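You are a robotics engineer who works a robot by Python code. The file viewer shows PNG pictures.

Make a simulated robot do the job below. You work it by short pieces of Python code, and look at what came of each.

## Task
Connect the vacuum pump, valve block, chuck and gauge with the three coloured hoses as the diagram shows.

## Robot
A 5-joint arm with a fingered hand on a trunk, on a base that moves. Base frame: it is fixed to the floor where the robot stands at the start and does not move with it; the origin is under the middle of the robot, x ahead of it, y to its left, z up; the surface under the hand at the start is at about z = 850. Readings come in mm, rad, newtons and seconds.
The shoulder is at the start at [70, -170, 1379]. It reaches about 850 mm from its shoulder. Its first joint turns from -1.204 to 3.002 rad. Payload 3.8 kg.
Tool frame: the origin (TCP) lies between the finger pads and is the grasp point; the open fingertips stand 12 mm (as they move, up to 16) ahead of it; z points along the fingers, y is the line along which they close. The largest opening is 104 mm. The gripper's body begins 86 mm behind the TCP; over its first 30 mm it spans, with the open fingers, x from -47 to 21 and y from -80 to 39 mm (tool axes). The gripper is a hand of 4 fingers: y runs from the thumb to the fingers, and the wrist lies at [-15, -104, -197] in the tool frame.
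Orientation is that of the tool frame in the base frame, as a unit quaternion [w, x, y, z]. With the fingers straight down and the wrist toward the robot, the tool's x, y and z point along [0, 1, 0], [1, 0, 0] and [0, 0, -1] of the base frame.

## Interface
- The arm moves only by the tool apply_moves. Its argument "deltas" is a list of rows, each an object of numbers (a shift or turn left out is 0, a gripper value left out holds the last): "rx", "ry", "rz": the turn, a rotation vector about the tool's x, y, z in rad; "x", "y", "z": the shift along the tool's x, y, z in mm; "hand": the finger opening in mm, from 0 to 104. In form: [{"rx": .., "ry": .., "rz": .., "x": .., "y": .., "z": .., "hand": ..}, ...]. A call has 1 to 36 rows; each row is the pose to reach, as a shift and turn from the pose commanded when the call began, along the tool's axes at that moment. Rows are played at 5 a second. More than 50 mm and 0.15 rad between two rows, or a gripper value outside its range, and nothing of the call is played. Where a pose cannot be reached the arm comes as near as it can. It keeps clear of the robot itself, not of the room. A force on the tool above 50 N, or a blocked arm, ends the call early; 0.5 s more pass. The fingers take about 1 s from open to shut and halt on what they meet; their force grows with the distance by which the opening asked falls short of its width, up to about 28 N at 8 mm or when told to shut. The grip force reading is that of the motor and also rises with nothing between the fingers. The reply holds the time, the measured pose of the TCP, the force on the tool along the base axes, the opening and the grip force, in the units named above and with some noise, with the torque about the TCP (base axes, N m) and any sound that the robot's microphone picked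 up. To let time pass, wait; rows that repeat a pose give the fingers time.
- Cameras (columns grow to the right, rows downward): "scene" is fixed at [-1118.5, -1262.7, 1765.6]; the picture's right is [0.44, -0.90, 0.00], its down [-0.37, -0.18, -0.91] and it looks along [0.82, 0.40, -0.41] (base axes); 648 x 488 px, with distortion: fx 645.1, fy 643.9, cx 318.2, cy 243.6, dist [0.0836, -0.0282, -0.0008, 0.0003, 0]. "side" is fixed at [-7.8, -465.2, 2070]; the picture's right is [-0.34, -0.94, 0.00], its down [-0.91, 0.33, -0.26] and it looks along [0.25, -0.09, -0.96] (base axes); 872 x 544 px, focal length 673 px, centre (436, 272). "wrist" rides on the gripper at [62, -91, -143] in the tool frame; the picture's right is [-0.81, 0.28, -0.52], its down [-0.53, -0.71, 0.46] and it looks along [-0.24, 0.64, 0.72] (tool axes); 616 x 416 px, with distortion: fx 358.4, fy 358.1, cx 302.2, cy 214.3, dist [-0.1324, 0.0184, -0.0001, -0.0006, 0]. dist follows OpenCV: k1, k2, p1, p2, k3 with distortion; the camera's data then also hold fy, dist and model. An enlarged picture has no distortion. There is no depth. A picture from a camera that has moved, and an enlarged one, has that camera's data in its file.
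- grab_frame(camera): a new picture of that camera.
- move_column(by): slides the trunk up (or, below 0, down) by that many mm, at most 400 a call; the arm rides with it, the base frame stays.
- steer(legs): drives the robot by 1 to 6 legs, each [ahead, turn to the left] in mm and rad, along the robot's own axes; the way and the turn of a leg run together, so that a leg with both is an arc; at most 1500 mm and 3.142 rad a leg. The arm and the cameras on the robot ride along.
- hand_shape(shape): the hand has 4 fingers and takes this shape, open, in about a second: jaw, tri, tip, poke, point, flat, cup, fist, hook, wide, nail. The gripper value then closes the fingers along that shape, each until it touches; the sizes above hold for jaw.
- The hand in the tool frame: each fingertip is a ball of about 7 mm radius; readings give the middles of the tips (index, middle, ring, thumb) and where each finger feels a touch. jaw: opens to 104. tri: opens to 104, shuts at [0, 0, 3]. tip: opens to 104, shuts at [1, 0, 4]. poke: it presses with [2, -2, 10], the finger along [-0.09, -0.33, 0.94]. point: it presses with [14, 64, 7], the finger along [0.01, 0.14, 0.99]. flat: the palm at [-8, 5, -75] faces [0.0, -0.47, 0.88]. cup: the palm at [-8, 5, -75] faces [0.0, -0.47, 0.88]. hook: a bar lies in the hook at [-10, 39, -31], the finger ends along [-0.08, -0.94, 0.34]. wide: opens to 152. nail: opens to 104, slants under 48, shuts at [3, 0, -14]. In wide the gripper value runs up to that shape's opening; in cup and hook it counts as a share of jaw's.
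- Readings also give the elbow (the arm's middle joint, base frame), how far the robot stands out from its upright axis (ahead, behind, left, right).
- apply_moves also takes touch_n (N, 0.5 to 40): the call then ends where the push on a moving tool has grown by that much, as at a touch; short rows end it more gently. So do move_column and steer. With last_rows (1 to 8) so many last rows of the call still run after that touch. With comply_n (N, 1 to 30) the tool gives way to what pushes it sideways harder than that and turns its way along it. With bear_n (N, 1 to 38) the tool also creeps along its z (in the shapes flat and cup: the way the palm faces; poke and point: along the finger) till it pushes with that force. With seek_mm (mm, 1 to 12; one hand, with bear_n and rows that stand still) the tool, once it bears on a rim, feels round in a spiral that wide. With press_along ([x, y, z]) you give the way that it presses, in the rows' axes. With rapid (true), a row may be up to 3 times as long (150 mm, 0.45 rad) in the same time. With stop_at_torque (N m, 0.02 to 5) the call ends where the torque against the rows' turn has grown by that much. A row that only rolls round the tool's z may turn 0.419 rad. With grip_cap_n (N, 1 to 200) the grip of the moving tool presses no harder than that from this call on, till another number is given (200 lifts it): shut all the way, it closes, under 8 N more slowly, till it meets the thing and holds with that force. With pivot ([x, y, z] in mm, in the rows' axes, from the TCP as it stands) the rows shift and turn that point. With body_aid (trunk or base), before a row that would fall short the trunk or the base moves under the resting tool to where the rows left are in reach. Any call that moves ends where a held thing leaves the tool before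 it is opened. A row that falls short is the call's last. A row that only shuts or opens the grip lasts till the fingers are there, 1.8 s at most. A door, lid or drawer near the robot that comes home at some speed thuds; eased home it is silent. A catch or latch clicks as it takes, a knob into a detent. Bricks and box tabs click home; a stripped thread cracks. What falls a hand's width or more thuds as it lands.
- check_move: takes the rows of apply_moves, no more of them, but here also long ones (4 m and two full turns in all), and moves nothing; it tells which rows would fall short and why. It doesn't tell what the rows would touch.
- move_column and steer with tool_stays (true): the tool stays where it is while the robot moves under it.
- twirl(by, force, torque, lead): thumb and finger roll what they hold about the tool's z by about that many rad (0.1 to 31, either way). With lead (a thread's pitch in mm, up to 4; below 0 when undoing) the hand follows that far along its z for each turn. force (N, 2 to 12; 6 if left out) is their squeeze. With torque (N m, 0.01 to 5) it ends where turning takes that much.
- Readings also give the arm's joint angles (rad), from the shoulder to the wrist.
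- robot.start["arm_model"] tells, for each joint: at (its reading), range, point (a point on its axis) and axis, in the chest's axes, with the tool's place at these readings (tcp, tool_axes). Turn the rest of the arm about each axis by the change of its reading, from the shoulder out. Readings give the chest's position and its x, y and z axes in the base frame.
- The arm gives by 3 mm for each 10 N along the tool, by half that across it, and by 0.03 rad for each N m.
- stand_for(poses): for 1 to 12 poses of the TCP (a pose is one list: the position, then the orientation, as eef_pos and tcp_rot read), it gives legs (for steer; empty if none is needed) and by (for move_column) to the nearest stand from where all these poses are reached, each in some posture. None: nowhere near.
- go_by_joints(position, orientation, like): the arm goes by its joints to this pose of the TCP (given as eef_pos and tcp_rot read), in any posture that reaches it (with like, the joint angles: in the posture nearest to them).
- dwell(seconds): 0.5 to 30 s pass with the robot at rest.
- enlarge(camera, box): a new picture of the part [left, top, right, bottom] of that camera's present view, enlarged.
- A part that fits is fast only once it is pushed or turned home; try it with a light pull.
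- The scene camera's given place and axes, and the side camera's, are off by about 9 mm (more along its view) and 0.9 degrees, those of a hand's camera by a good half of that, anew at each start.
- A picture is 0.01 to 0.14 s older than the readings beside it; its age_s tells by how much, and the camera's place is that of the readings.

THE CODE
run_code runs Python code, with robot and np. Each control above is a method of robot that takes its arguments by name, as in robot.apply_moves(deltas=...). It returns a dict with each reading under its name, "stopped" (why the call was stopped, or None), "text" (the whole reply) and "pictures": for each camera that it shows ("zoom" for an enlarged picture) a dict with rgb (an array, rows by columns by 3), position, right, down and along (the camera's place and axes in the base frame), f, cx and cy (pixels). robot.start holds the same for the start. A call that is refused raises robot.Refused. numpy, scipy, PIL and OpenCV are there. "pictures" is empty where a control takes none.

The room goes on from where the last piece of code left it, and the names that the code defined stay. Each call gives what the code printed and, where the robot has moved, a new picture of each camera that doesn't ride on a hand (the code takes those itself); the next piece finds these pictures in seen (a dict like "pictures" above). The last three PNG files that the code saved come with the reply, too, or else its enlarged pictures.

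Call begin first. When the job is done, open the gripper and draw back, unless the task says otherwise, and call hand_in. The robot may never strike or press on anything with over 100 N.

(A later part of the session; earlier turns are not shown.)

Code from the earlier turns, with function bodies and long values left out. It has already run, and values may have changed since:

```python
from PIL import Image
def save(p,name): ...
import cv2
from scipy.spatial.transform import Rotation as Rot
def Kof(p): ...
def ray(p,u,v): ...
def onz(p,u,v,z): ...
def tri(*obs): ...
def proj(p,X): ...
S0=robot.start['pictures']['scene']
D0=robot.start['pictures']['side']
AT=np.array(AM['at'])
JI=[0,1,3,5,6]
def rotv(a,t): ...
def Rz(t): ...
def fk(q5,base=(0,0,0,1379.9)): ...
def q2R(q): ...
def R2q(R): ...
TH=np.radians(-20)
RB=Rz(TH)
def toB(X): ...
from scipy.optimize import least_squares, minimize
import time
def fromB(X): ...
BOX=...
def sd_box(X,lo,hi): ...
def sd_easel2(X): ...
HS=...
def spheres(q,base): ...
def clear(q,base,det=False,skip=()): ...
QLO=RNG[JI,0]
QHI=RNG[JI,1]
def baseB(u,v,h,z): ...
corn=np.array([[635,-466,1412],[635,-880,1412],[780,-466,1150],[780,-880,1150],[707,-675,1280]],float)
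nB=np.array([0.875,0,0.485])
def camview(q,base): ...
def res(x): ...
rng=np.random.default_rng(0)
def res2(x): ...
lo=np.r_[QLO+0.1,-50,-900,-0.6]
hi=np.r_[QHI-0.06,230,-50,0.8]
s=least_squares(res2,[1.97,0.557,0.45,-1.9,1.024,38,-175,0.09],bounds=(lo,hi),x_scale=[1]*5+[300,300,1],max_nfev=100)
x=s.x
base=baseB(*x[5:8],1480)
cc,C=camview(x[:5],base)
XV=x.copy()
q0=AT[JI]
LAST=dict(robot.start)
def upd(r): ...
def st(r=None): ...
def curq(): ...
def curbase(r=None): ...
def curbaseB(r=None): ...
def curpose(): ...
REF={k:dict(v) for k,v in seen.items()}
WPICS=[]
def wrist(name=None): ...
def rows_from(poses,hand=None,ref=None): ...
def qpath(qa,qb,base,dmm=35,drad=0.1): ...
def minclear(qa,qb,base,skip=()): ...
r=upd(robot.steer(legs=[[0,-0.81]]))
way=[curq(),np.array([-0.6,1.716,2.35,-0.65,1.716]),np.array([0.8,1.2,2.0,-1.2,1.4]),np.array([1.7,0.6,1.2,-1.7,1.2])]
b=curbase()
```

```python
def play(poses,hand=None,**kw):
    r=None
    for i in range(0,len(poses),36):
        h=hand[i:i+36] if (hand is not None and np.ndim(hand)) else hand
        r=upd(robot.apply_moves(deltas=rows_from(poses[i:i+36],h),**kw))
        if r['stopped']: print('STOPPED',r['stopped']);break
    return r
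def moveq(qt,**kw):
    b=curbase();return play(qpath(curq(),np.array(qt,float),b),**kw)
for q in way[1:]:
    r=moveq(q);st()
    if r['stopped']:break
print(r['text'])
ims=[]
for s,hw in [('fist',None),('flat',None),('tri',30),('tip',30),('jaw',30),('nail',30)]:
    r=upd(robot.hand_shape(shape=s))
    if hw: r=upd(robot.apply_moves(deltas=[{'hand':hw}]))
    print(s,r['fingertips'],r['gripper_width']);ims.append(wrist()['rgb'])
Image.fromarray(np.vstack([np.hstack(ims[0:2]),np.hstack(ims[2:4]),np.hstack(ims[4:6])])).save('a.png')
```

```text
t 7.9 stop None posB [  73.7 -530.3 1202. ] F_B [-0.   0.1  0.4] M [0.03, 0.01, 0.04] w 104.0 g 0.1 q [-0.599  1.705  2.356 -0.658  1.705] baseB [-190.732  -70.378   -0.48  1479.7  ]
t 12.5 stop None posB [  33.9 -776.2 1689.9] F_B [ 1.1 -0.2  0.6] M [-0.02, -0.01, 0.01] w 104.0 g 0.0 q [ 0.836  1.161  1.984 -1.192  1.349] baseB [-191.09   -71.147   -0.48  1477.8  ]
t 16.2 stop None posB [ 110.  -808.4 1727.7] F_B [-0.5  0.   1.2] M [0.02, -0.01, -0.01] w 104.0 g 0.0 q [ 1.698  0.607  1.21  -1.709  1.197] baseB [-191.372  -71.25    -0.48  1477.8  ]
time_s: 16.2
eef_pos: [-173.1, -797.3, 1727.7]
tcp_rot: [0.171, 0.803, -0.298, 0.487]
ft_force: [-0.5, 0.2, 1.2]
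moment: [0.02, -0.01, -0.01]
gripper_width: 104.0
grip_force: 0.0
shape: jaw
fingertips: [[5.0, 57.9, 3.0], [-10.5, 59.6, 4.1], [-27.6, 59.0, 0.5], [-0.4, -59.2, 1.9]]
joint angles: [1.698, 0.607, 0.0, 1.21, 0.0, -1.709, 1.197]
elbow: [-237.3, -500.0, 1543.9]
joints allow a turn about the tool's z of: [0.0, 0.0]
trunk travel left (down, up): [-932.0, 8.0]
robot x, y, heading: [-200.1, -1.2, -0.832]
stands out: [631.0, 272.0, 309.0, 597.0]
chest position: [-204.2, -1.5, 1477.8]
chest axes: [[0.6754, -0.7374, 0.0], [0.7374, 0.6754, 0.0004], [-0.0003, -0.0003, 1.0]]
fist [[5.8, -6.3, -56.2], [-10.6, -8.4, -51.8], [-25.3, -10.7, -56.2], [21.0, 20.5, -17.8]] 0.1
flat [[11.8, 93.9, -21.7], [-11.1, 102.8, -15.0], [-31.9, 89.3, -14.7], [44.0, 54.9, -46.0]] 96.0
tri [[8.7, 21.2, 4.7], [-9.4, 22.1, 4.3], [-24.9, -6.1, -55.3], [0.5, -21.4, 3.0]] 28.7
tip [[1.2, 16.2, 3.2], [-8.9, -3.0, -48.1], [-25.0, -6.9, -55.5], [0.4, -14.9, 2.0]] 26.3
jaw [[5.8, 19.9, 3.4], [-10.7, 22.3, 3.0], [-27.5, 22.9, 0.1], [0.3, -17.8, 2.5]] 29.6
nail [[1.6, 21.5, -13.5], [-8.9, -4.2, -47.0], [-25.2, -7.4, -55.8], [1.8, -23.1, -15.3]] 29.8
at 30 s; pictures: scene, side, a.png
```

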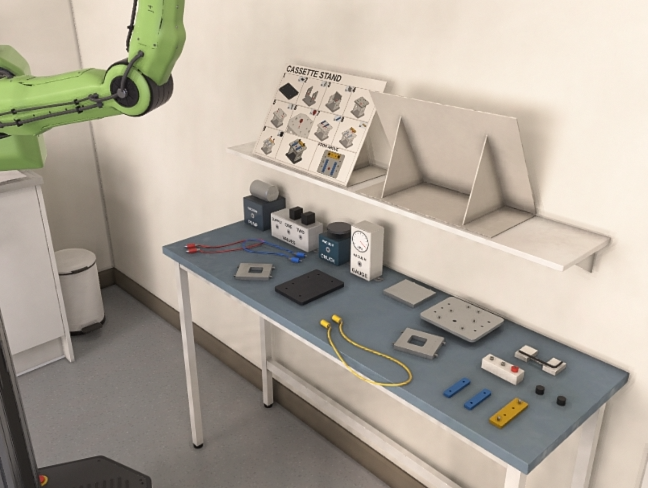

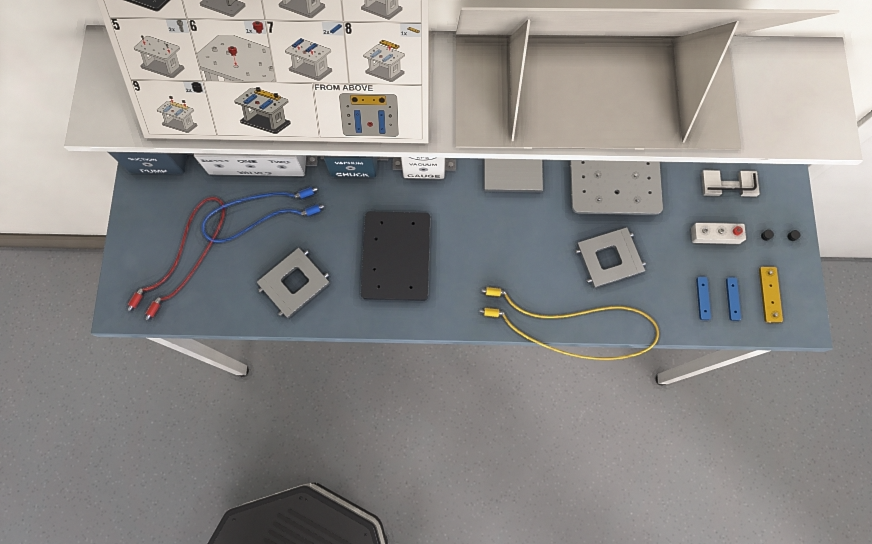

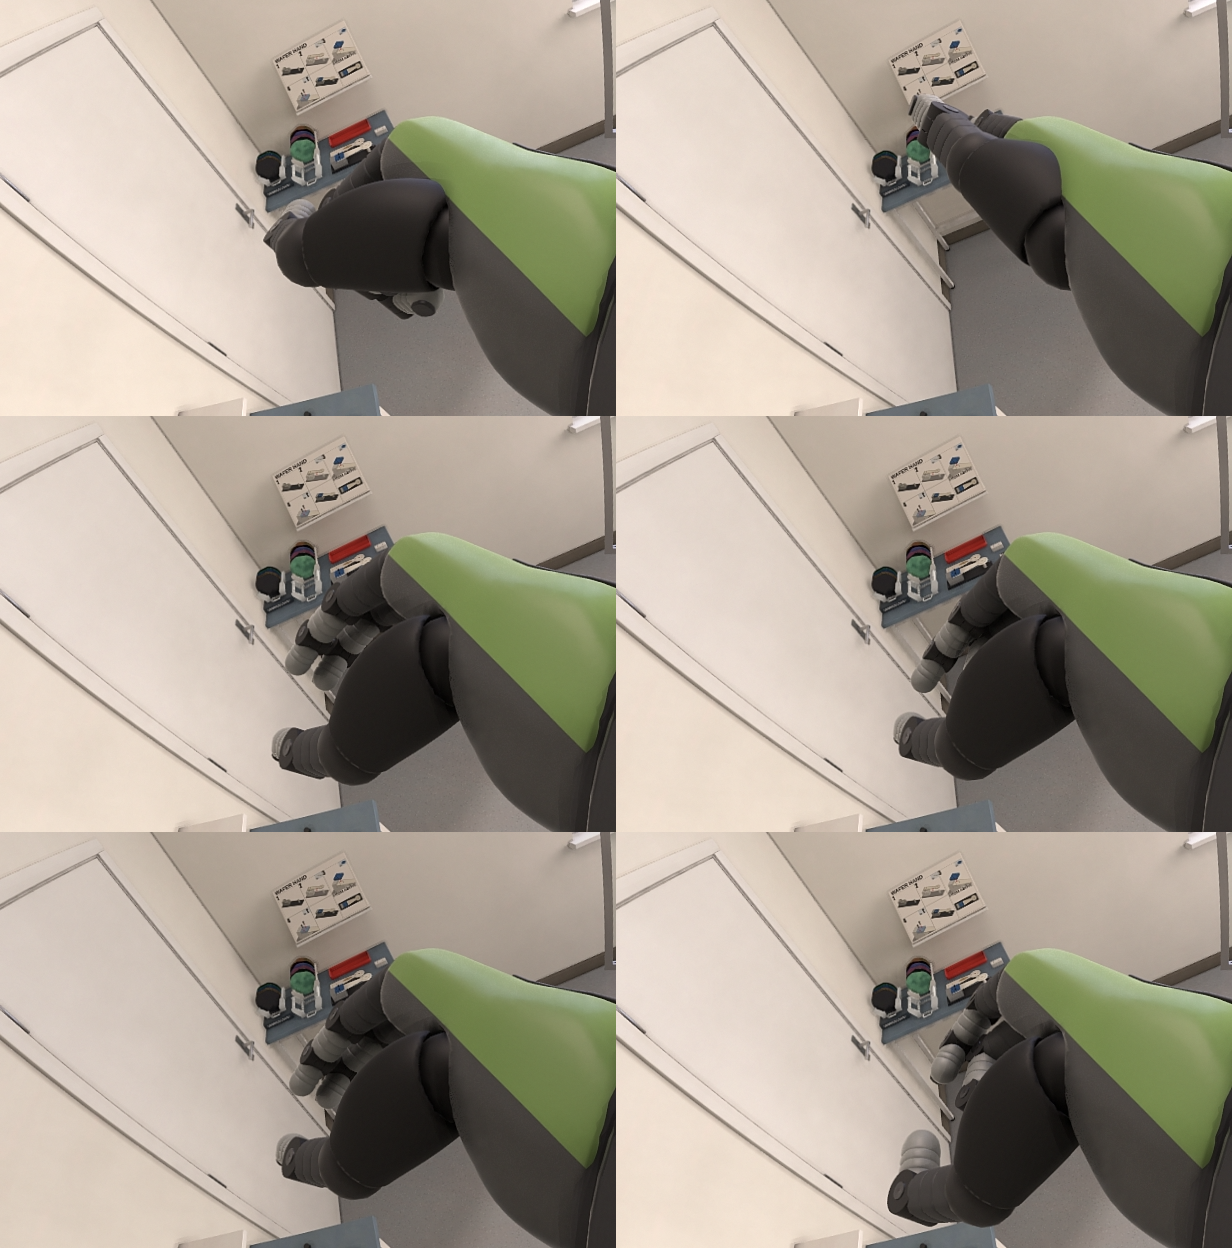

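```python
r=upd(robot.hand_shape(shape='fist'))
HS_open=HS.copy()
HS_fist=np.array([[21,20,-18,14],[-10,25,-45,30],[10,-10,-45,22],[-12,20,-90,35],[-12,-40,-100,38],[-15,-70,-150,42],[62,-91,-143,28],[30,-95,-150,20]],float)
HS=HS_fist
def res3(x):
    q=x[:5];base=baseB(x[5],x[6],x[7],1478)
    c,C=camview(q,base)
    d=c-corn[4];ang=np.arcsin(d@nB/np.linalg.norm(d))
    xy=C[:,:2]/np.maximum(C[:,2:],20)
    occ=np.maximum(0,np.minimum(0.645*xy[:,0]+0.764*xy[:,1]+0.03,xy[:,0]+0.1))
    out=[4*max(0,0.45-ang),*(2*occ),*(2*np.maximum(0,np.abs(xy[:,0])-0.88)),*(2*np.maximum(0,np.abs(xy[:,1])-0.6)),*(np.maximum(0,50-C[:,2])/50),*(np.maximum(0,55-clear(q,base))/10),x[7]*0.05,(x[5]-60)/3000]
    return np.array(out)
lo=np.r_[QLO+0.1,-50,-900,-0.7];hi=np.r_[QHI-0.06,200,-50,0.8];lo[2]=0.35;lo[3]=-1.95
sol=[]
for i in range(24):
    x0=XV+rng.normal(size=8)*[.2,.3,.1,.05,.1,30,100,.2];x0[4]=rng.uniform(-2.9,2.9);x0=np.clip(x0,lo+1e-3,hi-1e-3)
    s=least_squares(res3,x0,bounds=(lo,hi),x_scale=[1]*5+[300,300,1],max_nfev=60);sol.append((s.cost,s.x))
sol.sort(key=lambda a:a[0])
for c,x in sol[:10]:
    base=baseB(*x[5:8],1478);cc,C=camview(x[:5],base);print(round(c,4),x,cc,(C[:,:2]/C[:,2:]).round(2).tolist())
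```

```text
0.0 [   1.805    0.563    0.438   -1.95     0.966   59.979 -106.202   -0.001] [ 689.612 -576.846 1688.328] [[-0.1, 0.6], [0.66, -0.6], [-0.3, 0.2], [0.13, -0.41], [0.06, -0.1]]
0.0 [   1.855    0.54     0.351   -1.917    0.989   58.359 -119.901   -0.012] [ 689.254 -588.666 1693.858] [[-0.1, 0.6], [0.66, -0.6], [-0.28, 0.2], [0.14, -0.41], [0.06, -0.09]]
0.0 [   1.808    0.512    0.434   -1.948    0.994   56.84  -118.629   -0.027] [ 689.152 -577.993 1693.002] [[-0.1, 0.6], [0.65, -0.59], [-0.29, 0.21], [0.13, -0.4], [0.06, -0.09]]
0.0 [   1.824    0.467    0.405   -1.942    1.032   51.404 -138.773   -0.041] [ 690.861 -583.07  1696.339] [[-0.1, 0.6], [0.64, -0.58], [-0.29, 0.21], [0.12, -0.4], [0.06, -0.09]]
0.0 [   1.835    0.376    0.387   -1.95     1.092   49.041 -169.143   -0.081] [ 694.698 -587.731 1702.698] [[-0.1, 0.6], [0.62, -0.56], [-0.3, 0.21], [0.11, -0.4], [0.05, -0.08]]
0.0001 [   1.835    0.199    0.368   -1.934    1.182   41.439 -213.32    -0.167] [ 696.37  -582.005 1704.939] [[-0.1, 0.6], [0.6, -0.55], [-0.3, 0.22], [0.1, -0.38], [0.04, -0.07]]
0.0001 [   1.787    0.141    0.445   -1.95     1.198   36.58  -219.189   -0.199] [ 692.723 -571.705 1698.557] [[-0.1, 0.6], [0.61, -0.55], [-0.31, 0.22], [0.11, -0.38], [0.05, -0.08]]
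0.0001 [   1.846   -0.033    0.354   -1.931    1.337   31.541 -296.036   -0.252] [ 697.    -578.04  1710.069] [[-0.1, 0.6], [0.57, -0.53], [-0.31, 0.23], [0.09, -0.37], [0.03, -0.07]]
0.0002 [   1.865   -0.239    0.351   -1.95     1.934   -2.317 -690.768    0.129] [ 697.    -611.229 1717.644] [[-0.1, 0.58], [0.61, -0.55], [-0.28, 0.19], [0.12, -0.41], [0.05, -0.08]]
0.0003 [   1.844   -0.025    0.36    -1.95     1.47    -7.968 -393.288   -0.091] [ 697.001 -580.123 1710.451] [[-0.1, 0.56], [0.61, -0.56], [-0.3, 0.19], [0.11, -0.4], [0.05, -0.1]]
at 31 s; pictures: scene, side
```

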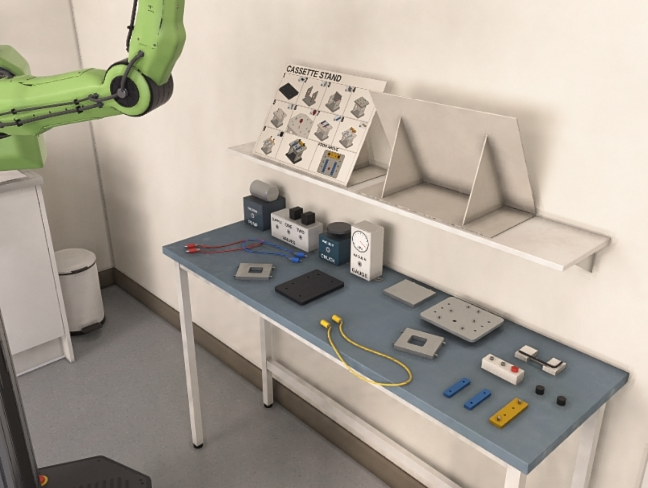

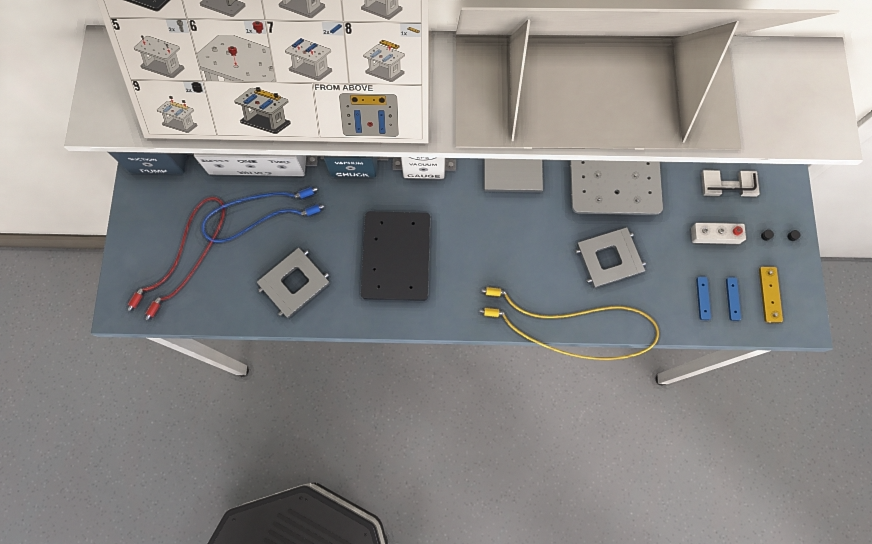

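```python
def wrap(a): return (a+np.pi)%(2*np.pi)-np.pi
def steer(legs,**kw):
    r=upd(robot.steer(legs=[[float(a),float(b)] for a,b in legs],**kw))
    if r['stopped']: print('STEER STOPPED',r['stopped'])
    return r
def legs_to(u,v,h):
    b=curbaseB();d=np.array([u,v])-b[:2];L=np.linalg.norm(d);a=np.arctan2(d[1],d[0])
    if abs(wrap(a-b[2]))+abs(wrap(h-a))>abs(wrap(a+np.pi-b[2]))+abs(wrap(h-a-np.pi)): a=wrap(a+np.pi);L=-L
    return [[0,wrap(a-b[2])],[L,0],[0,wrap(h-a)]]
def legs_clear(legs,q=None,z=None):
    q=curq() if q is None else q;b=curbaseB().copy();m=1e9
    if z: b[3]=z
    for L,t in legs:
        for i in range(20):
            b[2]+=t/40;b[0]+=L/20*np.cos(b[2]);b[1]+=L/20*np.sin(b[2]);b[2]+=t/40
            m=min(m,clear(q,baseB(*b)).min())
    return m,b
lg=legs_to(0,-128,-0.03);print(lg,legs_clear(lg))
steer(lg);st()
qv=np.array([1.81,0.5,0.43,-1.94,1.0])
print(minclear(curq(),qv,curbase()),clear(qv,curbase(),True))
if minclear(curq(),qv,curbase())>70:
    r=moveq(qv);st();w=wrist('a.png')
```

```text
[[0, np.float64(0.1905053304794153)], [np.float64(199.56778379979752), 0], [0, np.float64(0.25968332812253614)]] (np.float64(178.00759383839522), array([   0.  , -128.  ,   -0.03, 1477.8 ]))
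t 35.2 stop None posB [ 594.9 -669.  1727.2] F_B [0.4 0.4 0.1] M [-0.01, -0.04, 0.03] w 0.0 g 0.0 q [ 1.698  0.607  1.21  -1.709  1.197] baseB [   8.317 -130.74    -0.038 1478.3  ]
85.60155694617418 {'bench': (623, 0), 'wall': (112, 16), 'shelf': (356, 11), 'easel1': (182, 10), 'dev': (532, 10), 'easel2': (86, 11)}
t 37.8 stop None posB [ 628.4 -585.9 1511.9] F_B [0.3 0.  0.8] M [0.01, -0.02, 0.01] w 0.0 g 0.1 q [ 1.81   0.499  0.426 -1.932  1.   ] baseB [   8.403 -130.39    -0.037 1478.3  ]
at 38 s; pictures: scene, side, a.png
```

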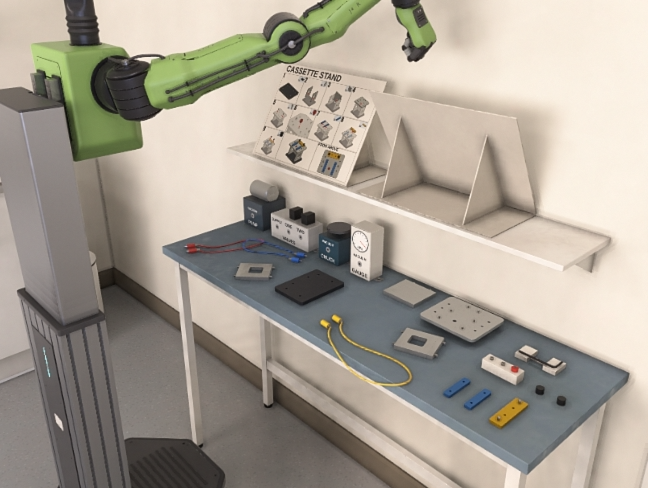

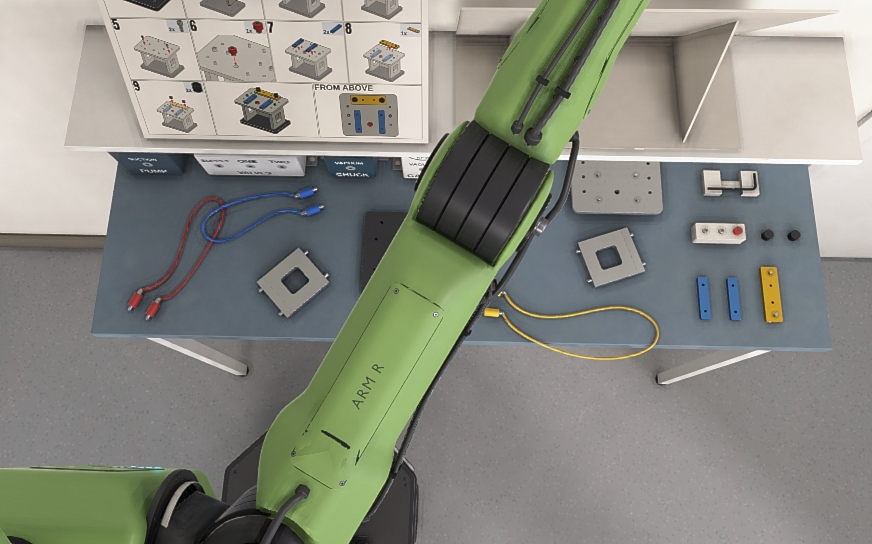

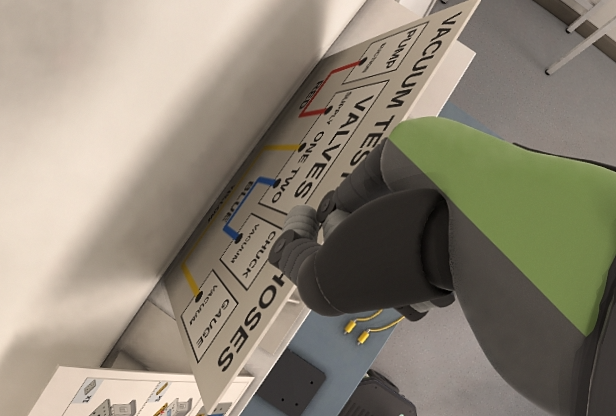

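```python
steer([[30,0]]);st();print(clear(curq(),curbase(),True))
w=wrist('a.png')
Z=robot.enlarge(camera='wrist',box=[100,0,520,416])['pictures']['zoom'];save(Z,'b.png')
def rectify(p,O,ex,ey,W,H,s=2.0):
    gx,gy=np.meshgrid(np.arange(int(W*s))/s,np.arange(int(H*s))/s)
    X=O+gx.reshape(-1,1)*ex+gy.reshape(-1,1)*ey
    Xc=X-np.array(p['position']);C=np.stack([Xc@p['right'],Xc@p['down'],Xc@p['along']],1)
    x=C[:,0]/C[:,2];y=C[:,1]/C[:,2]
    if p.get('dist') is not None:
        k=p['dist'];r2=x*x+y*y;f=1+k[0]*r2+k[1]*r2*r2
        x,y=x*f+2*k[2]*x*y+k[3]*(r2+2*x*x),y*f+k[2]*(r2+2*y*y)+2*k[3]*x*y
    mx=(x*p['f']+p['cx']).reshape(gx.shape).astype(np.float32);my=(y*p.get('fy',p['f'])+p['cy']).reshape(gx.shape).astype(np.float32)
    return cv2.remap(p['rgb'],mx,my,cv2.INTER_CUBIC)
ey=np.array([0.485,0,-0.875])
im=rectify(Z,fromB(np.array([635,-900,1412])-ey*30),fromB([0,1,0]),fromB(ey),470,370,2)
Image.fromarray(im).save('c.png')
```

```text
t 39.1 stop None posB [ 662.5 -589.  1510.7] F_B [ 0.7  0.4 -0.3] M [0.01, 0.01, 0.01] w 0.0 g 0.1 q [ 1.806  0.499  0.429 -1.934  1.002] baseB [  41.099 -132.217   -0.039 1477.9  ]
{'bench': (611, 0), 'wall': (79, 16), 'shelf': (353, 11), 'easel1': (182, 4), 'dev': (530, 10), 'easel2': (82, 11)}
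at 39 s; pictures: scene, side, a.png, b.png, c.png
```

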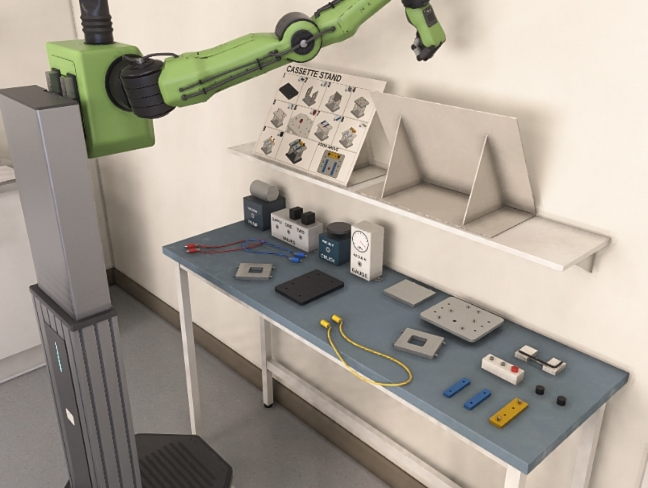

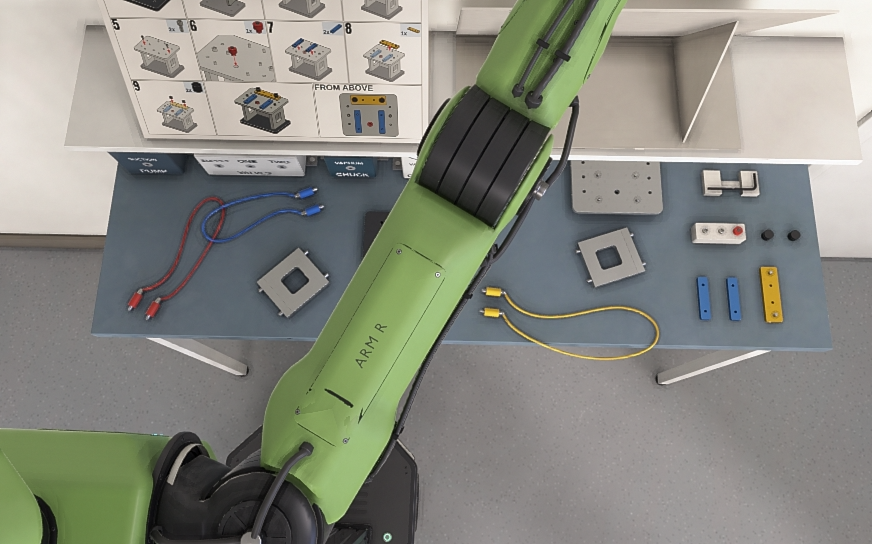

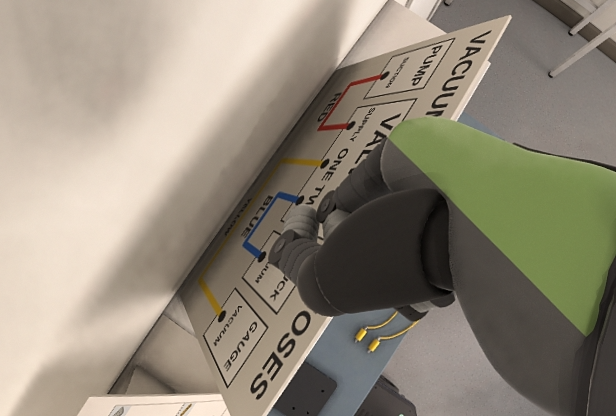

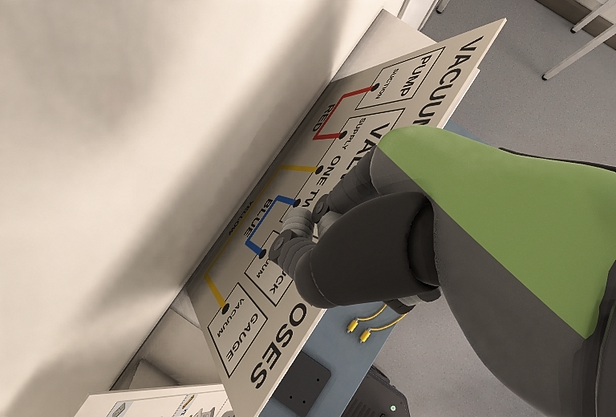

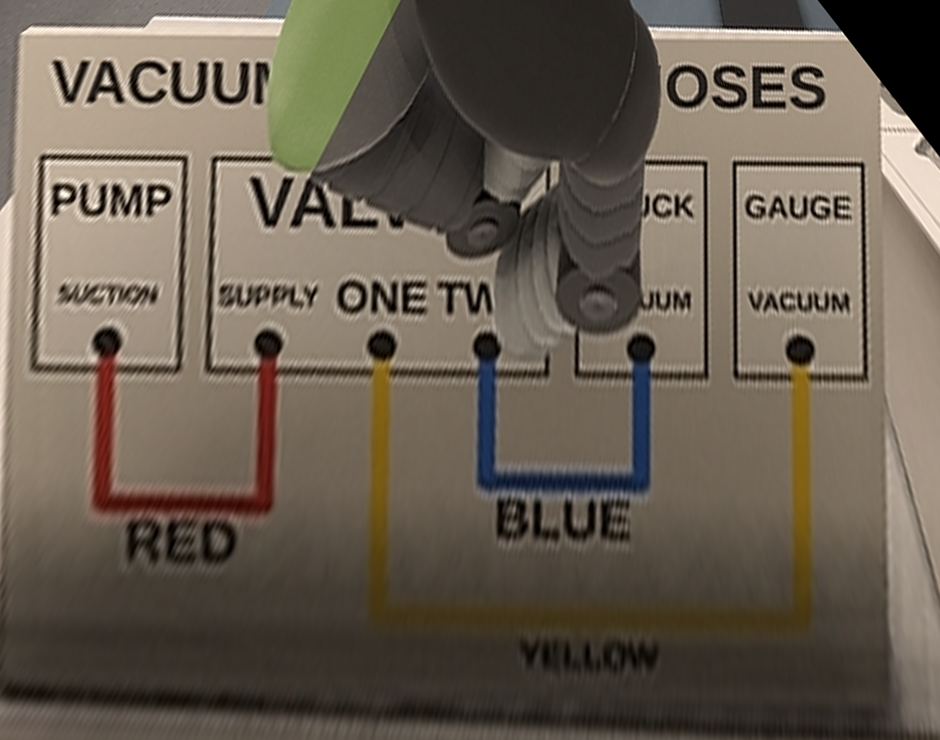

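```python
steer([[-200,0]]);st()
HS=HS_open
way=[curq(),np.array([1.5,0.6,1.3,-1.7,1.2]),np.array([0.6,1.1,2.1,-1.4,1.4]),np.array([-0.6,1.3,2.3,-0.7,1.4])]
b=curbase();ok=True
for a,c in zip(way[:-1],way[1:]):
    m=minclear(a,c,b);print(m,toB(fk(c,b)[0]));ok&=m>70
if ok:
    for q in way[1:]:
        r=moveq(q);st()
        if r['stopped']:break
def zoom(cam,box,name=None):
    p=robot.enlarge(camera=cam,box=[float(x) for x in box])['pictures']['zoom']
    if name: save(p,name)
    return p
Za=zoom('side',[230,145,375,235],'a.png');Zb=zoom('scene',[235,195,343,276],'b.png');Zc=zoom('side',[450,260,595,350],'c.png')
for nm,px in [('cabinet corner',(72,362)),('bin',(85,335)),('room corner',(115,283)),('legFL',(198,446)),('legBL',(269,405))]: print(nm,toB(onz(S0,*px,20)))
```

```text
t 41.4 stop None posB [ 459.4 -580.2 1512.4] F_B [ 0.7 -0.2  0. ] M [0.01, 0.03, -0.02] w 0.0 g 0.1 q [ 1.808  0.499  0.429 -1.934  1.   ] baseB [-162.061 -122.836   -0.038 1477.2  ]
150.7859854716097 [ 457.658 -650.012 1647.634]
254.53261770969544 [ 367.459 -638.848 1553.142]
196.67610793235625 [ 248.448 -449.956 1141.363]
t 44.3 stop None posB [ 460.3 -650.4 1646. ] F_B [-0.4  0.1  1.2] M [0.0, 0.02, -0.01] w 0.0 g 0.0 q [ 1.501  0.597  1.292 -1.698  1.194] baseB [-161.916 -123.528   -0.038 1478.   ]
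t 47.4 stop None posB [ 367.6 -641.1 1555.4] F_B [-0.3 -0.  -0.5] M [-0.02, -0.03, 0.02] w 0.0 g 0.1 q [ 0.607  1.094  2.094 -1.396  1.396] baseB [-161.916 -123.528   -0.038 1478.   ]
t 51.2 stop None posB [ 246.  -449.2 1140.9] F_B [-0.4  0.1  0.3] M [-0.01, -0.03, 0.03] w 0.0 g 0.1 q [-0.593  1.265  2.309 -0.717  1.365] baseB [-161.762 -123.366   -0.038 1478.   ]
cabinet corner [ 319.704 1050.991   20.   ]
bin [ 467.924 1229.735   20.   ]
room corner [ 843.92  1637.795   20.   ]
legFL [414.751 172.776  20.   ]
legBL [768.714 170.773  20.   ]
at 51 s; pictures: scene, side, a.png, b.png, c.png
```

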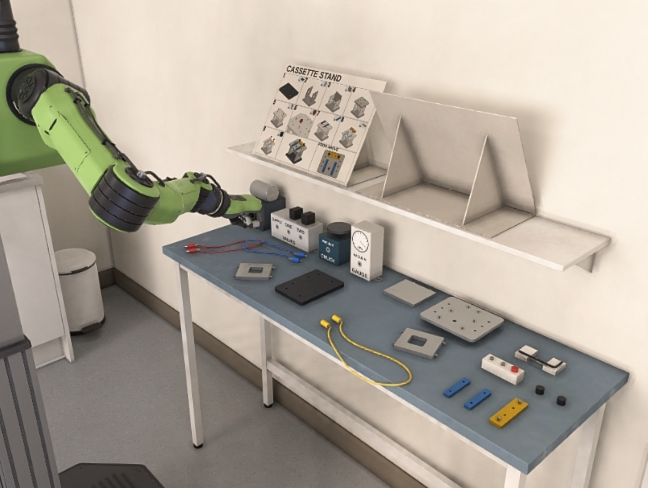

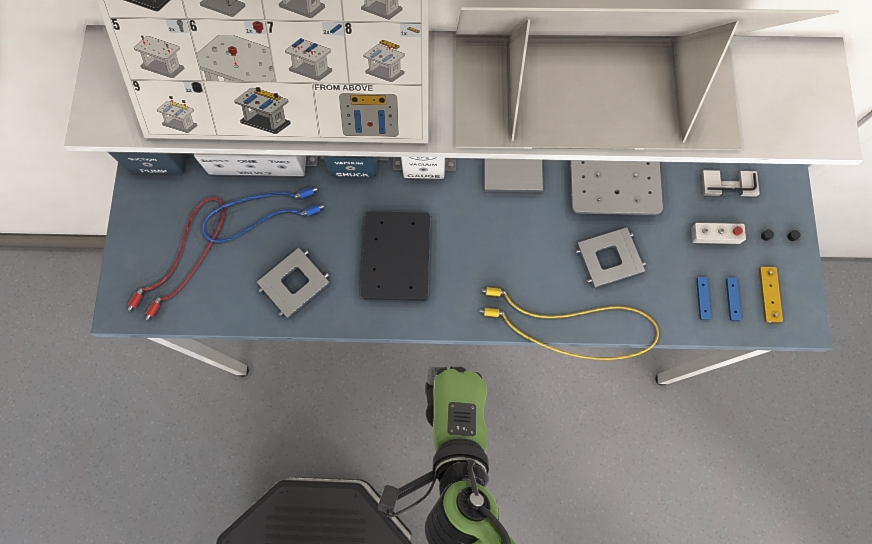

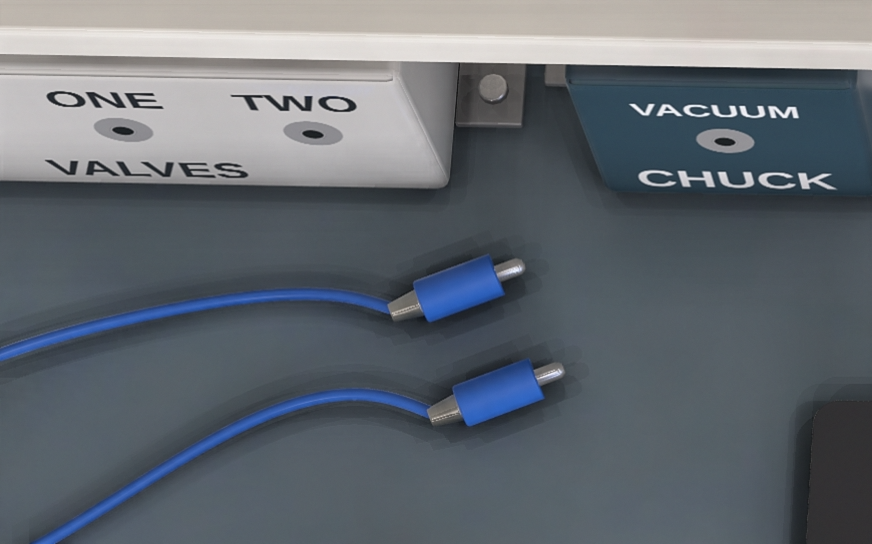

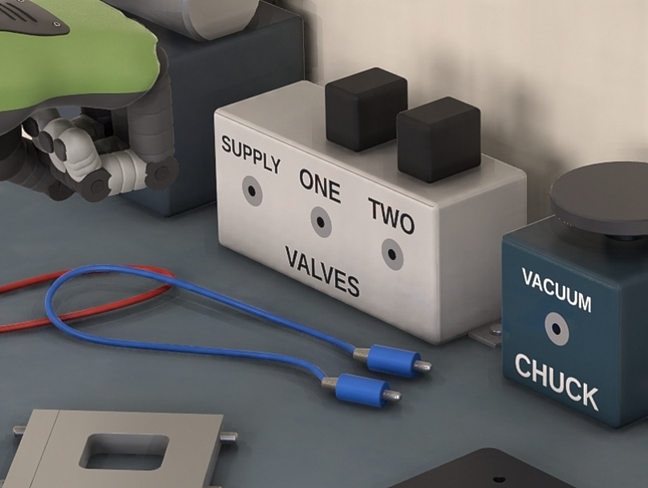

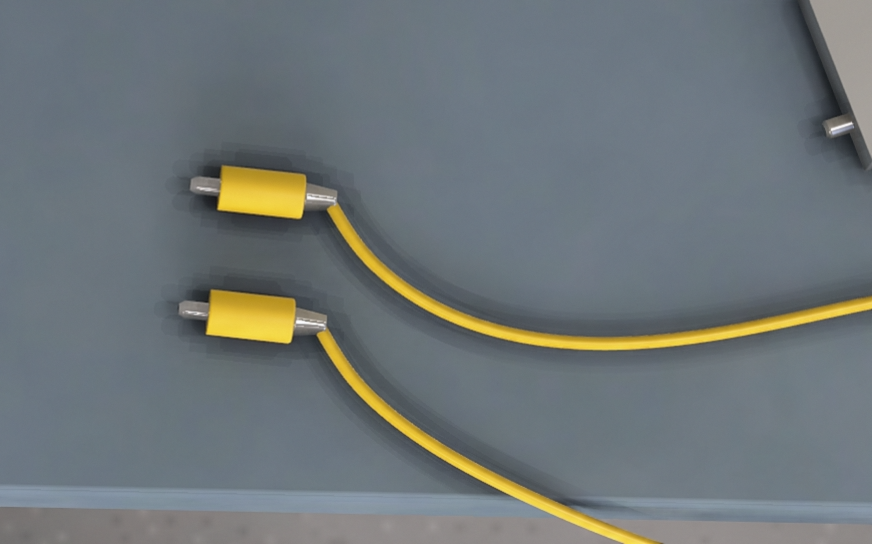

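```python
r=upd(robot.hand_shape(shape='tip'))
for h in (60,40,30,20,12):
    r=upd(robot.apply_moves(deltas=[{'hand':h}]));print(h,r['gripper_width'],r['fingertips'])
r=upd(robot.apply_moves(deltas=[{'hand':28}]));print(r['gripper_width'],r['fingertips'])
def zoom_at(cam,X,half,name=None):
    p={'scene':S0,'side':D0}[cam] if cam!='wrist' else wrist()
    H,W=p['rgb'].shape[:2];c=proj(p,X)[0];hw=half;hh=half*H/W
    c[0]=np.clip(c[0],hw,W-hw);c[1]=np.clip(c[1],hh,H-hh)
    return zoom(cam,[c[0]-hw,c[1]-hh,c[0]+hw,c[1]+hh],name)
p,R=curpose()
def mark(p,pts,name,col=(255,0,0),rad=3):
    im=p['rgb'].copy()
    for x in proj(p,np.array(pts)):
        if np.all(np.abs(x)<5000): cv2.circle(im,(int(round(x[0])),int(round(x[1]))),rad,col,1)
    Image.fromarray(im).save(name)
Za=zoom_at('side',p+R@[0,-20,-70],110);Zb=zoom_at('scene',p+R@[0,-20,-70],60)
tips=np.array(LAST['fingertips'])@R.T+p
mark(Za,tips,'a.png');mark(Zb,tips,'b.png')
print(R.T@(p-S0['position'])/np.linalg.norm(p-S0['position']),R.T@(p-D0['position'])/np.linalg.norm(p-D0['position']))
```

```text
60 60.4 [[-0.5, 36.4, 4.3], [-9.2, -3.8, -47.2], [-24.5, -7.3, -55.4], [-0.4, -37.1, 2.9]]
40 38.2 [[-0.2, 26.8, 4.1], [-9.2, -3.8, -47.2], [-24.5, -7.3, -55.4], [0.1, -27.6, 3.2]]
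30 26.2 [[0.6, 20.2, 4.0], [-9.2, -3.8, -47.2], [-25.0, -6.2, -55.7], [0.2, -20.0, 2.7]]
20 18.8 [[0.3, 16.6, 4.1], [-9.2, -3.8, -47.2], [-25.0, -6.2, -55.7], [0.8, -17.2, 2.3]]
12 9.1 [[0.5, 11.4, 3.9], [-8.9, -3.9, -48.7], [-25.0, -6.2, -55.7], [0.3, -12.8, 2.5]]
25.2 [[0.6, 20.5, 4.4], [-9.0, -4.8, -47.0], [-24.5, -6.4, -54.4], [0.3, -21.9, 3.3]]
[0.724 0.317 0.612] [-0.097 -0.228  0.969]
at 59 s; pictures: scene, side, a.png, b.png
```

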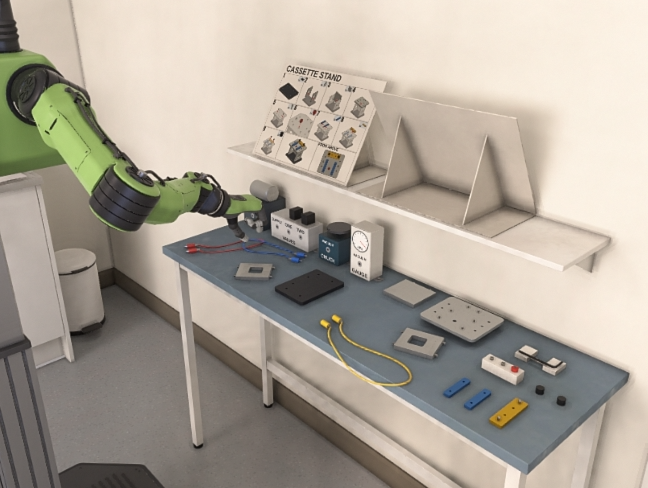

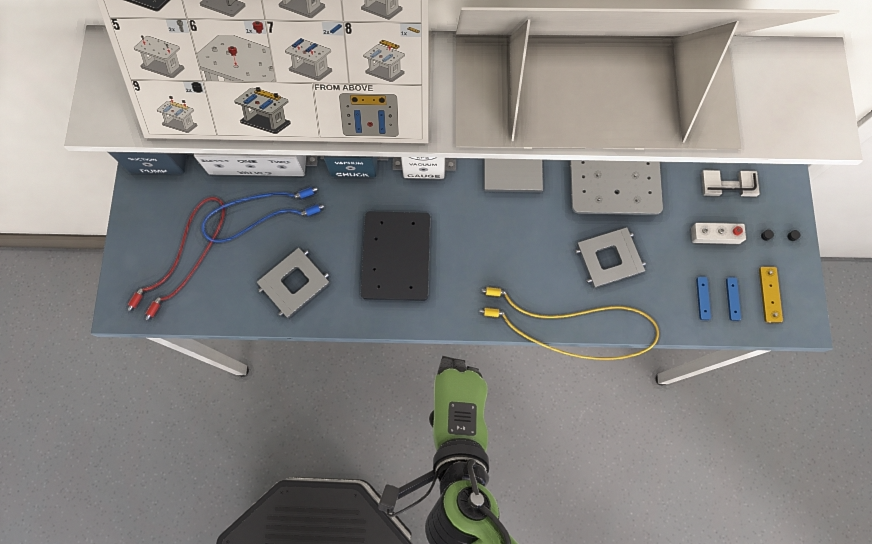

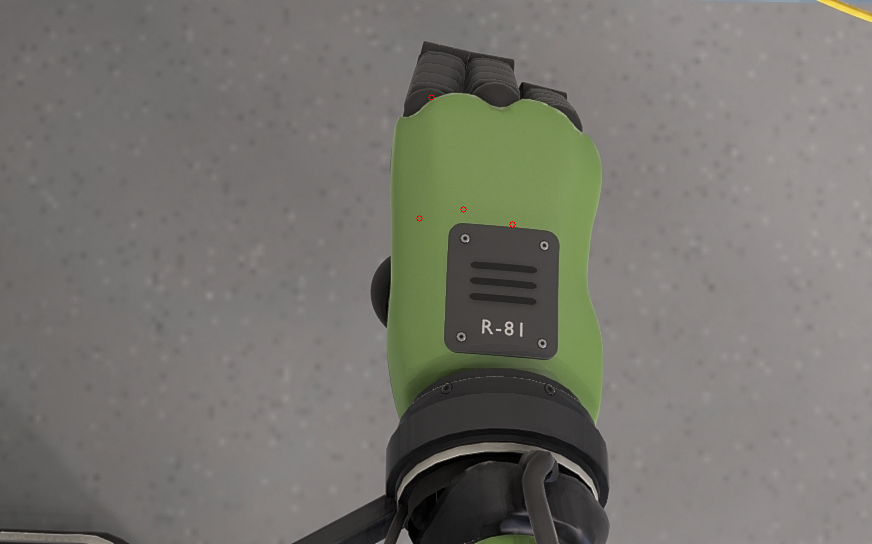

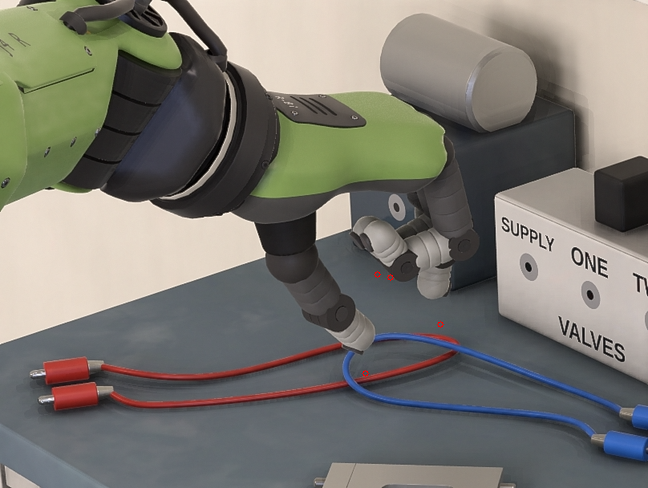

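```python
HS_tip=np.array([[0.5,20,4,8],[3,32,-15,10],[8,45,-38,12],[0,-20,3,8],[0,-38,-15,12],[3,-45,-50,18],[-18,25,-48,20],[-18,0,-50,16],[-12,20,-90,33],[-12,-40,-100,36],[-15,-70,-150,42],[62,-91,-143,26],[30,-95,-150,20]],float)
HS=HS_tip
BOX.pop('dev',None)
BOX.update({'pump':([680,55,850],[780,170,1010]),'valve':([680,-180,850],[770,10,960]),'chuck':([680,-318,850],[770,-228,950]),'gauge':([680,-445,850],[760,-365,990])})
SKIPT=('bench','pump','valve','chuck','gauge')
def clear2(q,base):
    # clearance of all but the finger spheres
    S,r=spheres(q,base);d=np.array([sd_box(S,*v)-r for k,v in BOX.items()]+[sd_easel2(S)-r]).min(0)
    return np.r_[d[:10],d[18:]]
def toolR(yaw,tilt,roll=0,sgn=1):
    # plug axis yaw in bench frame; plug axis in tool = sgn*cos(tilt) x + sin(tilt) z
    a=np.array([np.cos(yaw),np.sin(yaw),0]);dn=np.array([0,0,-1.])
    z=np.cos(tilt)*dn+np.sin(tilt)*a;x=sgn*(np.cos(tilt)*a-np.sin(tilt)*dn);y=np.cross(z,x)
    return RB@rotv(a,roll)@np.stack([x,y,z],1)
def ik6(p,R,base,q0,zlim=(900,1480),wz=0.0):
    def f(x):
        pp,RR,_=fk(x[:5],(base[0],base[1],base[2],x[5]))
        return np.r_[pp-p,200*Rot.from_matrix(RR@R.T).as_rotvec(),wz*(x[5]-base[3])]
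    lo=np.r_[QLO,zlim[0]];hi=np.r_[QHI,zlim[1]]
    s=least_squares(f,np.clip(np.r_[q0,base[3]],lo+1e-4,hi-1e-4),bounds=(lo,hi),x_scale=[1]*5+[300],max_nfev=60)
    return s.x[:5],s.x[5],float(np.linalg.norm(s.fun[:6]))
def findstand(targets,n=12,ubnd=(-150,150),vb=(-900,600),hb=(-1.2,1.2),seed=0,pref=None,same_z=False):
    rng=np.random.default_rng(seed);m=len(targets);out=[]
    def f(x):
        o=[]
        for i,(p,R) in enumerate(targets):
            q=x[3+6*i:8+6*i];b=baseB(x[0],x[1],x[2],x[8+6*i]);pp,RR,_=fk(q,b)
            o+=list((pp-p)/2)+list(100*Rot.from_matrix(RR@R.T).as_rotvec())+list(np.maximum(0,55-clear2(q,b))/20)
            o+=list(3*np.maximum(0,0.35-np.minimum(q-QLO,QHI-q)))+[2*max(0,0.8-q[2])]
            if same_z: o.append((x[8+6*i]-x[8])/100)
        if pref is not None: o+=list((x[:3]-pref)*[1e-3,1e-3,0.3])
        return np.array(o)
    lo=np.r_[ubnd[0],vb[0],hb[0],np.tile(np.r_[QLO,1050],m)];hi=np.r_[ubnd[1],vb[1],hb[1],np.tile(np.r_[QHI,1450],m)]
    for k in range(n):
        x0=lo+(hi-lo)*rng.random(len(lo));q=np.array([rng.uniform(-.8,.8),rng.uniform(0,1.2),rng.uniform(.8,2),rng.uniform(-1,1),rng.uniform(-2.5,2.5)])
        for i in range(m): x0[3+6*i:8+6*i]=q
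        s=least_squares(f,x0,bounds=(lo,hi),x_scale=np.r_[300,300,1,np.tile([1]*5+[300],m)],max_nfev=50);out.append((s.cost,s.x))
    out.sort(key=lambda a:a[0]);return out
def showst(out,k=4):
    for c,x in out[:k]:
        print(round(c,3),x[:3])
        for i in range((len(x)-3)//6):
            y=x[3+6*i:9+6*i];print('      ',y,'clr',round(clear2(y[:5],baseB(*x[:3],y[5])).min()))
t0=time.time()
for tilt in (0.35,0.55):
  for sgn in (1,-1):
    print('tilt',tilt,'sgn',sgn)
    showst(findstand([(fromB([667,-143,895]),toolR(0,tilt,0,sgn))],n=8,pref=np.array([0,0,0.])),3)
print(time.time()-t0)
```

```text
tilt 0.35 sgn 1
6.874 [-62.901 280.515   0.376]
       [   0.775    0.869    1.171   -1.693    1.514 1098.167] clr 1
6.877 [-11.332 309.314   0.236]
       [   0.676    0.776    1.317   -1.694    1.516 1133.025] clr 1
6.88 [-128.965  207.875    0.63 ]
       [   0.874    1.043    0.989   -1.707    1.537 1050.017] clr 1
tilt 0.35 sgn -1
14.115 [ 150.    -548.286    0.657]
       [   0.67    -0.315    1.448   -1.451   -0.922 1194.544] clr -9
14.115 [ 150.    -548.284    0.657]
       [   0.67    -0.315    1.448   -1.451   -0.922 1194.544] clr -9
14.115 [ 150.    -548.295    0.657]
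       [   0.67    -0.315    1.448   -1.451   -0.922 1194.54 ] clr -9
tilt 0.55 sgn 1
1.937 [-26.088 134.508   0.503]
       [   0.176    0.818    1.617   -1.66     2.167 1239.07 ] clr 25
1.942 [-92.912  88.704   0.625]
       [   0.335    0.855    1.421   -1.658    2.128 1209.007] clr 25
1.952 [ 44.478 252.623   0.264]
       [   0.121    0.775    1.644   -1.48     2.041 1263.58 ] clr 25
tilt 0.55 sgn -1
6.89 [ 150.    -477.374    0.701]
       [   0.334   -0.214    1.703   -1.239   -1.074 1272.987] clr 5
6.89 [ 150.    -477.374    0.701]
       [   0.334   -0.214    1.703   -1.239   -1.074 1272.987] clr 5
6.931 [ 103.36  -521.929    0.687]
       [   0.563   -0.207    1.469   -1.232   -1.035 1234.218] clr 5
30.790870904922485
at 59 s; pictures: none, as the robot has not moved
```

```python
for tilt,roll in ((0.6,-0.3),(0.7,-0.2),(0.7,-0.45)):
    print('tilt',tilt,'roll',roll)
    showst(findstand([(fromB([667,-143,895]),toolR(0,tilt,roll,1))],n=6,pref=np.array([0,0,0.])),2)
print('blue turn')
showst(findstand([(fromB([607,-203,861]),toolR(np.radians(-70),0,0,-1)),(fromB([585,-245,861]),toolR(np.radians(0),0,0,-1))],n=6,pref=np.array([0,0,0.3])),2)
print('blue turn tilt')
showst(findstand([(fromB([607,-203,861]),toolR(np.radians(-70),0.3,0,-1)),(fromB([585,-245,861]),toolR(np.radians(0),0.3,0,-1))],n=6,pref=np.array([0,0,0.3])),2)
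for yaw in (0,-30,-70):
  print('repick',yaw)
  showst(findstand([(fromB([585,-245,861]),toolR(np.radians(yaw),0.6,0,1))],n=6,pref=np.array([0,0,0.3])),2)
```

```text
tilt 0.6 roll -0.3
0.614 [-57.639 149.928   0.7  ]
       [  -0.097    1.085    1.555   -1.661    2.385 1215.458] clr 41
0.662 [-10.31  393.168   0.347]
       [   0.105    1.082    1.323   -1.208    2.043 1184.802] clr 41
tilt 0.7 roll -0.2
0.129 [-60.629 123.507   0.676]
       [  -0.058    1.069    1.644   -1.66     2.449 1197.983] clr 47
0.184 [ -4.577 402.729   0.267]
       [   0.183    1.       1.307   -1.089    2.034 1193.335] clr 47
tilt 0.7 roll -0.45
0.451 [-69.949 159.566   0.754]
       [  -0.293    1.236    1.575   -1.662    2.557 1182.81 ] clr 39
0.493 [ 36.469 400.244   0.218]
       [   0.118    1.224    1.688   -1.392    2.    1052.993] clr 39
blue turn
6.246 [-150.     -52.79     0.884]
       [  -1.037    1.701    1.182    0.074    2.149 1268.06 ] clr 22
       [  -0.94     1.809    0.345    1.629    1.251 1050.   ] clr 17
6.246 [-150.     -52.79     0.884]
       [  -1.037    1.701    1.182    0.074    2.149 1268.06 ] clr 22
       [  -0.94     1.809    0.345    1.629    1.251 1050.   ] clr 17
blue turn tilt
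1.995 [-149.99  -184.535    0.642]
       [   0.53     0.412    0.761   -0.708    0.089 1397.55 ] clr 27
       [  -0.702    2.158    1.268    0.724    1.285 1050.008] clr 30
2.042 [ 19.945 223.941   0.201]
       [  -0.948    2.004    1.558   -0.147    1.708 1216.158] clr 27
       [  -0.82     2.021    0.834    1.384    0.775 1050.   ] clr 30
repick 0
0.141 [-68.453  52.307   0.603]
       [  -0.198    0.865    1.528   -1.369    2.544 1319.109] clr 46
0.156 [ -8.054 213.426   0.281]
       [  -0.085    0.837    1.442   -1.115    2.241 1312.07 ] clr 46
repick -30
0.146 [-79.797 110.372   0.595]
       [   0.117    0.827    1.227   -1.66     2.655 1292.991] clr 46
0.184 [126.369 292.649   0.217]
       [  -0.234    0.849    1.492   -1.41     2.66  1338.653] clr 46
repick -70
4.213 [101.137 449.803   0.247]
       [   0.528    1.047    0.765   -1.706    2.491 1157.065] clr 24
6.627 [41.582  8.889  0.622]
       [   0.25     0.532    1.01    -2.007   -3.002 1383.245] clr 24
at 59 s; pictures: none, as the robot has not moved
```

```python
b=curbase()
for px in [(277,481),(360,482),(220,535),(410,535)]:
    for z in (150,250):
        X=onz(seen['side'],*px,z);print(px,z,Rz(-b[2])@(X-[b[0],b[1],0]))
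print(LAST['stands out'])
def iksoft(p,R,base,q0,wr=(60,60,60),pt=np.zeros(3),margin=45,wq=0.5):
    def f(q):
        pp,RR,_=fk(q,base)
        return np.r_[pp+RR@pt-p,np.array(wr)*Rot.from_matrix(R.T@RR).as_rotvec(),np.maximum(0,margin-clear2(q,base)),wq*(q-q0)]
    s=least_squares(f,np.clip(q0,QLO+0.031,QHI-0.031),bounds=(QLO+0.03,QHI-0.03),max_nfev=60)
    pp,RR,_=fk(s.x,base)
    return s.x,np.linalg.norm(pp+RR@pt-p),Rot.from_matrix(R.T@RR).as_rotvec()
def column(z,**kw):
    by=z-curbase()[3]
    if abs(by)>1.0:
        r=upd(robot.move_column(by=float(by),**kw))
        if r['stopped']:print('COL STOPPED',r['stopped'])
        return r
stand=(-30,-20,0.45)
lg=legs_to(*stand);print(lg,legs_clear(lg,z=1380))
bb=baseB(*stand,1380)
for pos,yaw,tilt in [([520,-200,960],-70,0),([520,-100,960],-100,0),([500,-330,980],-100,0),([520,-330,980],-130,0.0),([480,50,980],-70,0.0),([500,-150,960],-150,-0.3)]:
    q,e,rv=iksoft(fromB(pos),toolR(np.radians(yaw),tilt,0,-1),bb,np.array([-0.6,1.3,2.0,-0.7,1.4]));print(pos,q,e.round(1),rv,clear(q,bb).min())
```

```text
(277, 481) 150 [242.956 126.162 150.   ]
(277, 481) 250 [247.258 103.748 250.   ]
(360, 482) 150 [ 249.75  -100.044  150.   ]
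(360, 482) 250 [ 253.698 -110.676  250.   ]
(220, 535) 150 [ 99.259 263.984 150.   ]
(220, 535) 250 [111.045 234.392 250.   ]
(410, 535) 150 [ 120.332 -243.141  150.   ]
(410, 535) 250 [ 131.021 -246.321  250.   ]
[456.0, 272.0, 309.0, 571.0]
[[0, np.float64(0.7029654242329775)], [np.float64(167.65848312865015), 0], [0, np.float64(-0.21484000861181896)]] (np.float64(46.253651735248695), array([ -30.  ,  -20.  ,    0.45, 1380.  ]))
[520, -200, 960] [-0.619  1.166  1.973 -0.48   1.246] 4.6 [-0.277  0.02   0.008] 55.375148005207194
[520, -100, 960] [-0.002  0.405  2.027 -1.514  0.73 ] 0.1 [ 0.005  0.006 -0.004] 46.29354389082286
[500, -330, 980] [-0.929  1.58   2.063 -1.121  2.029] 5.6 [-0.203 -0.174  0.097] 55.831873990824036
[520, -330, 980] [-0.365  0.987  1.991 -1.517  1.602] 2.3 [-0.252 -0.064  0.042] 45.809477105852096
[480, 50, 980] [ 0.096  0.018  2.061 -1.514  0.094] 0.3 [ 0.004  0.037 -0.024] 53.64459199441016
[500, -150, 960] [-0.106  0.519  2.095 -1.7    1.703] 1.2 [ 0.146  0.002 -0.005] 72.52985667708816
at 59 s; pictures: none, as the robot has not moved
```

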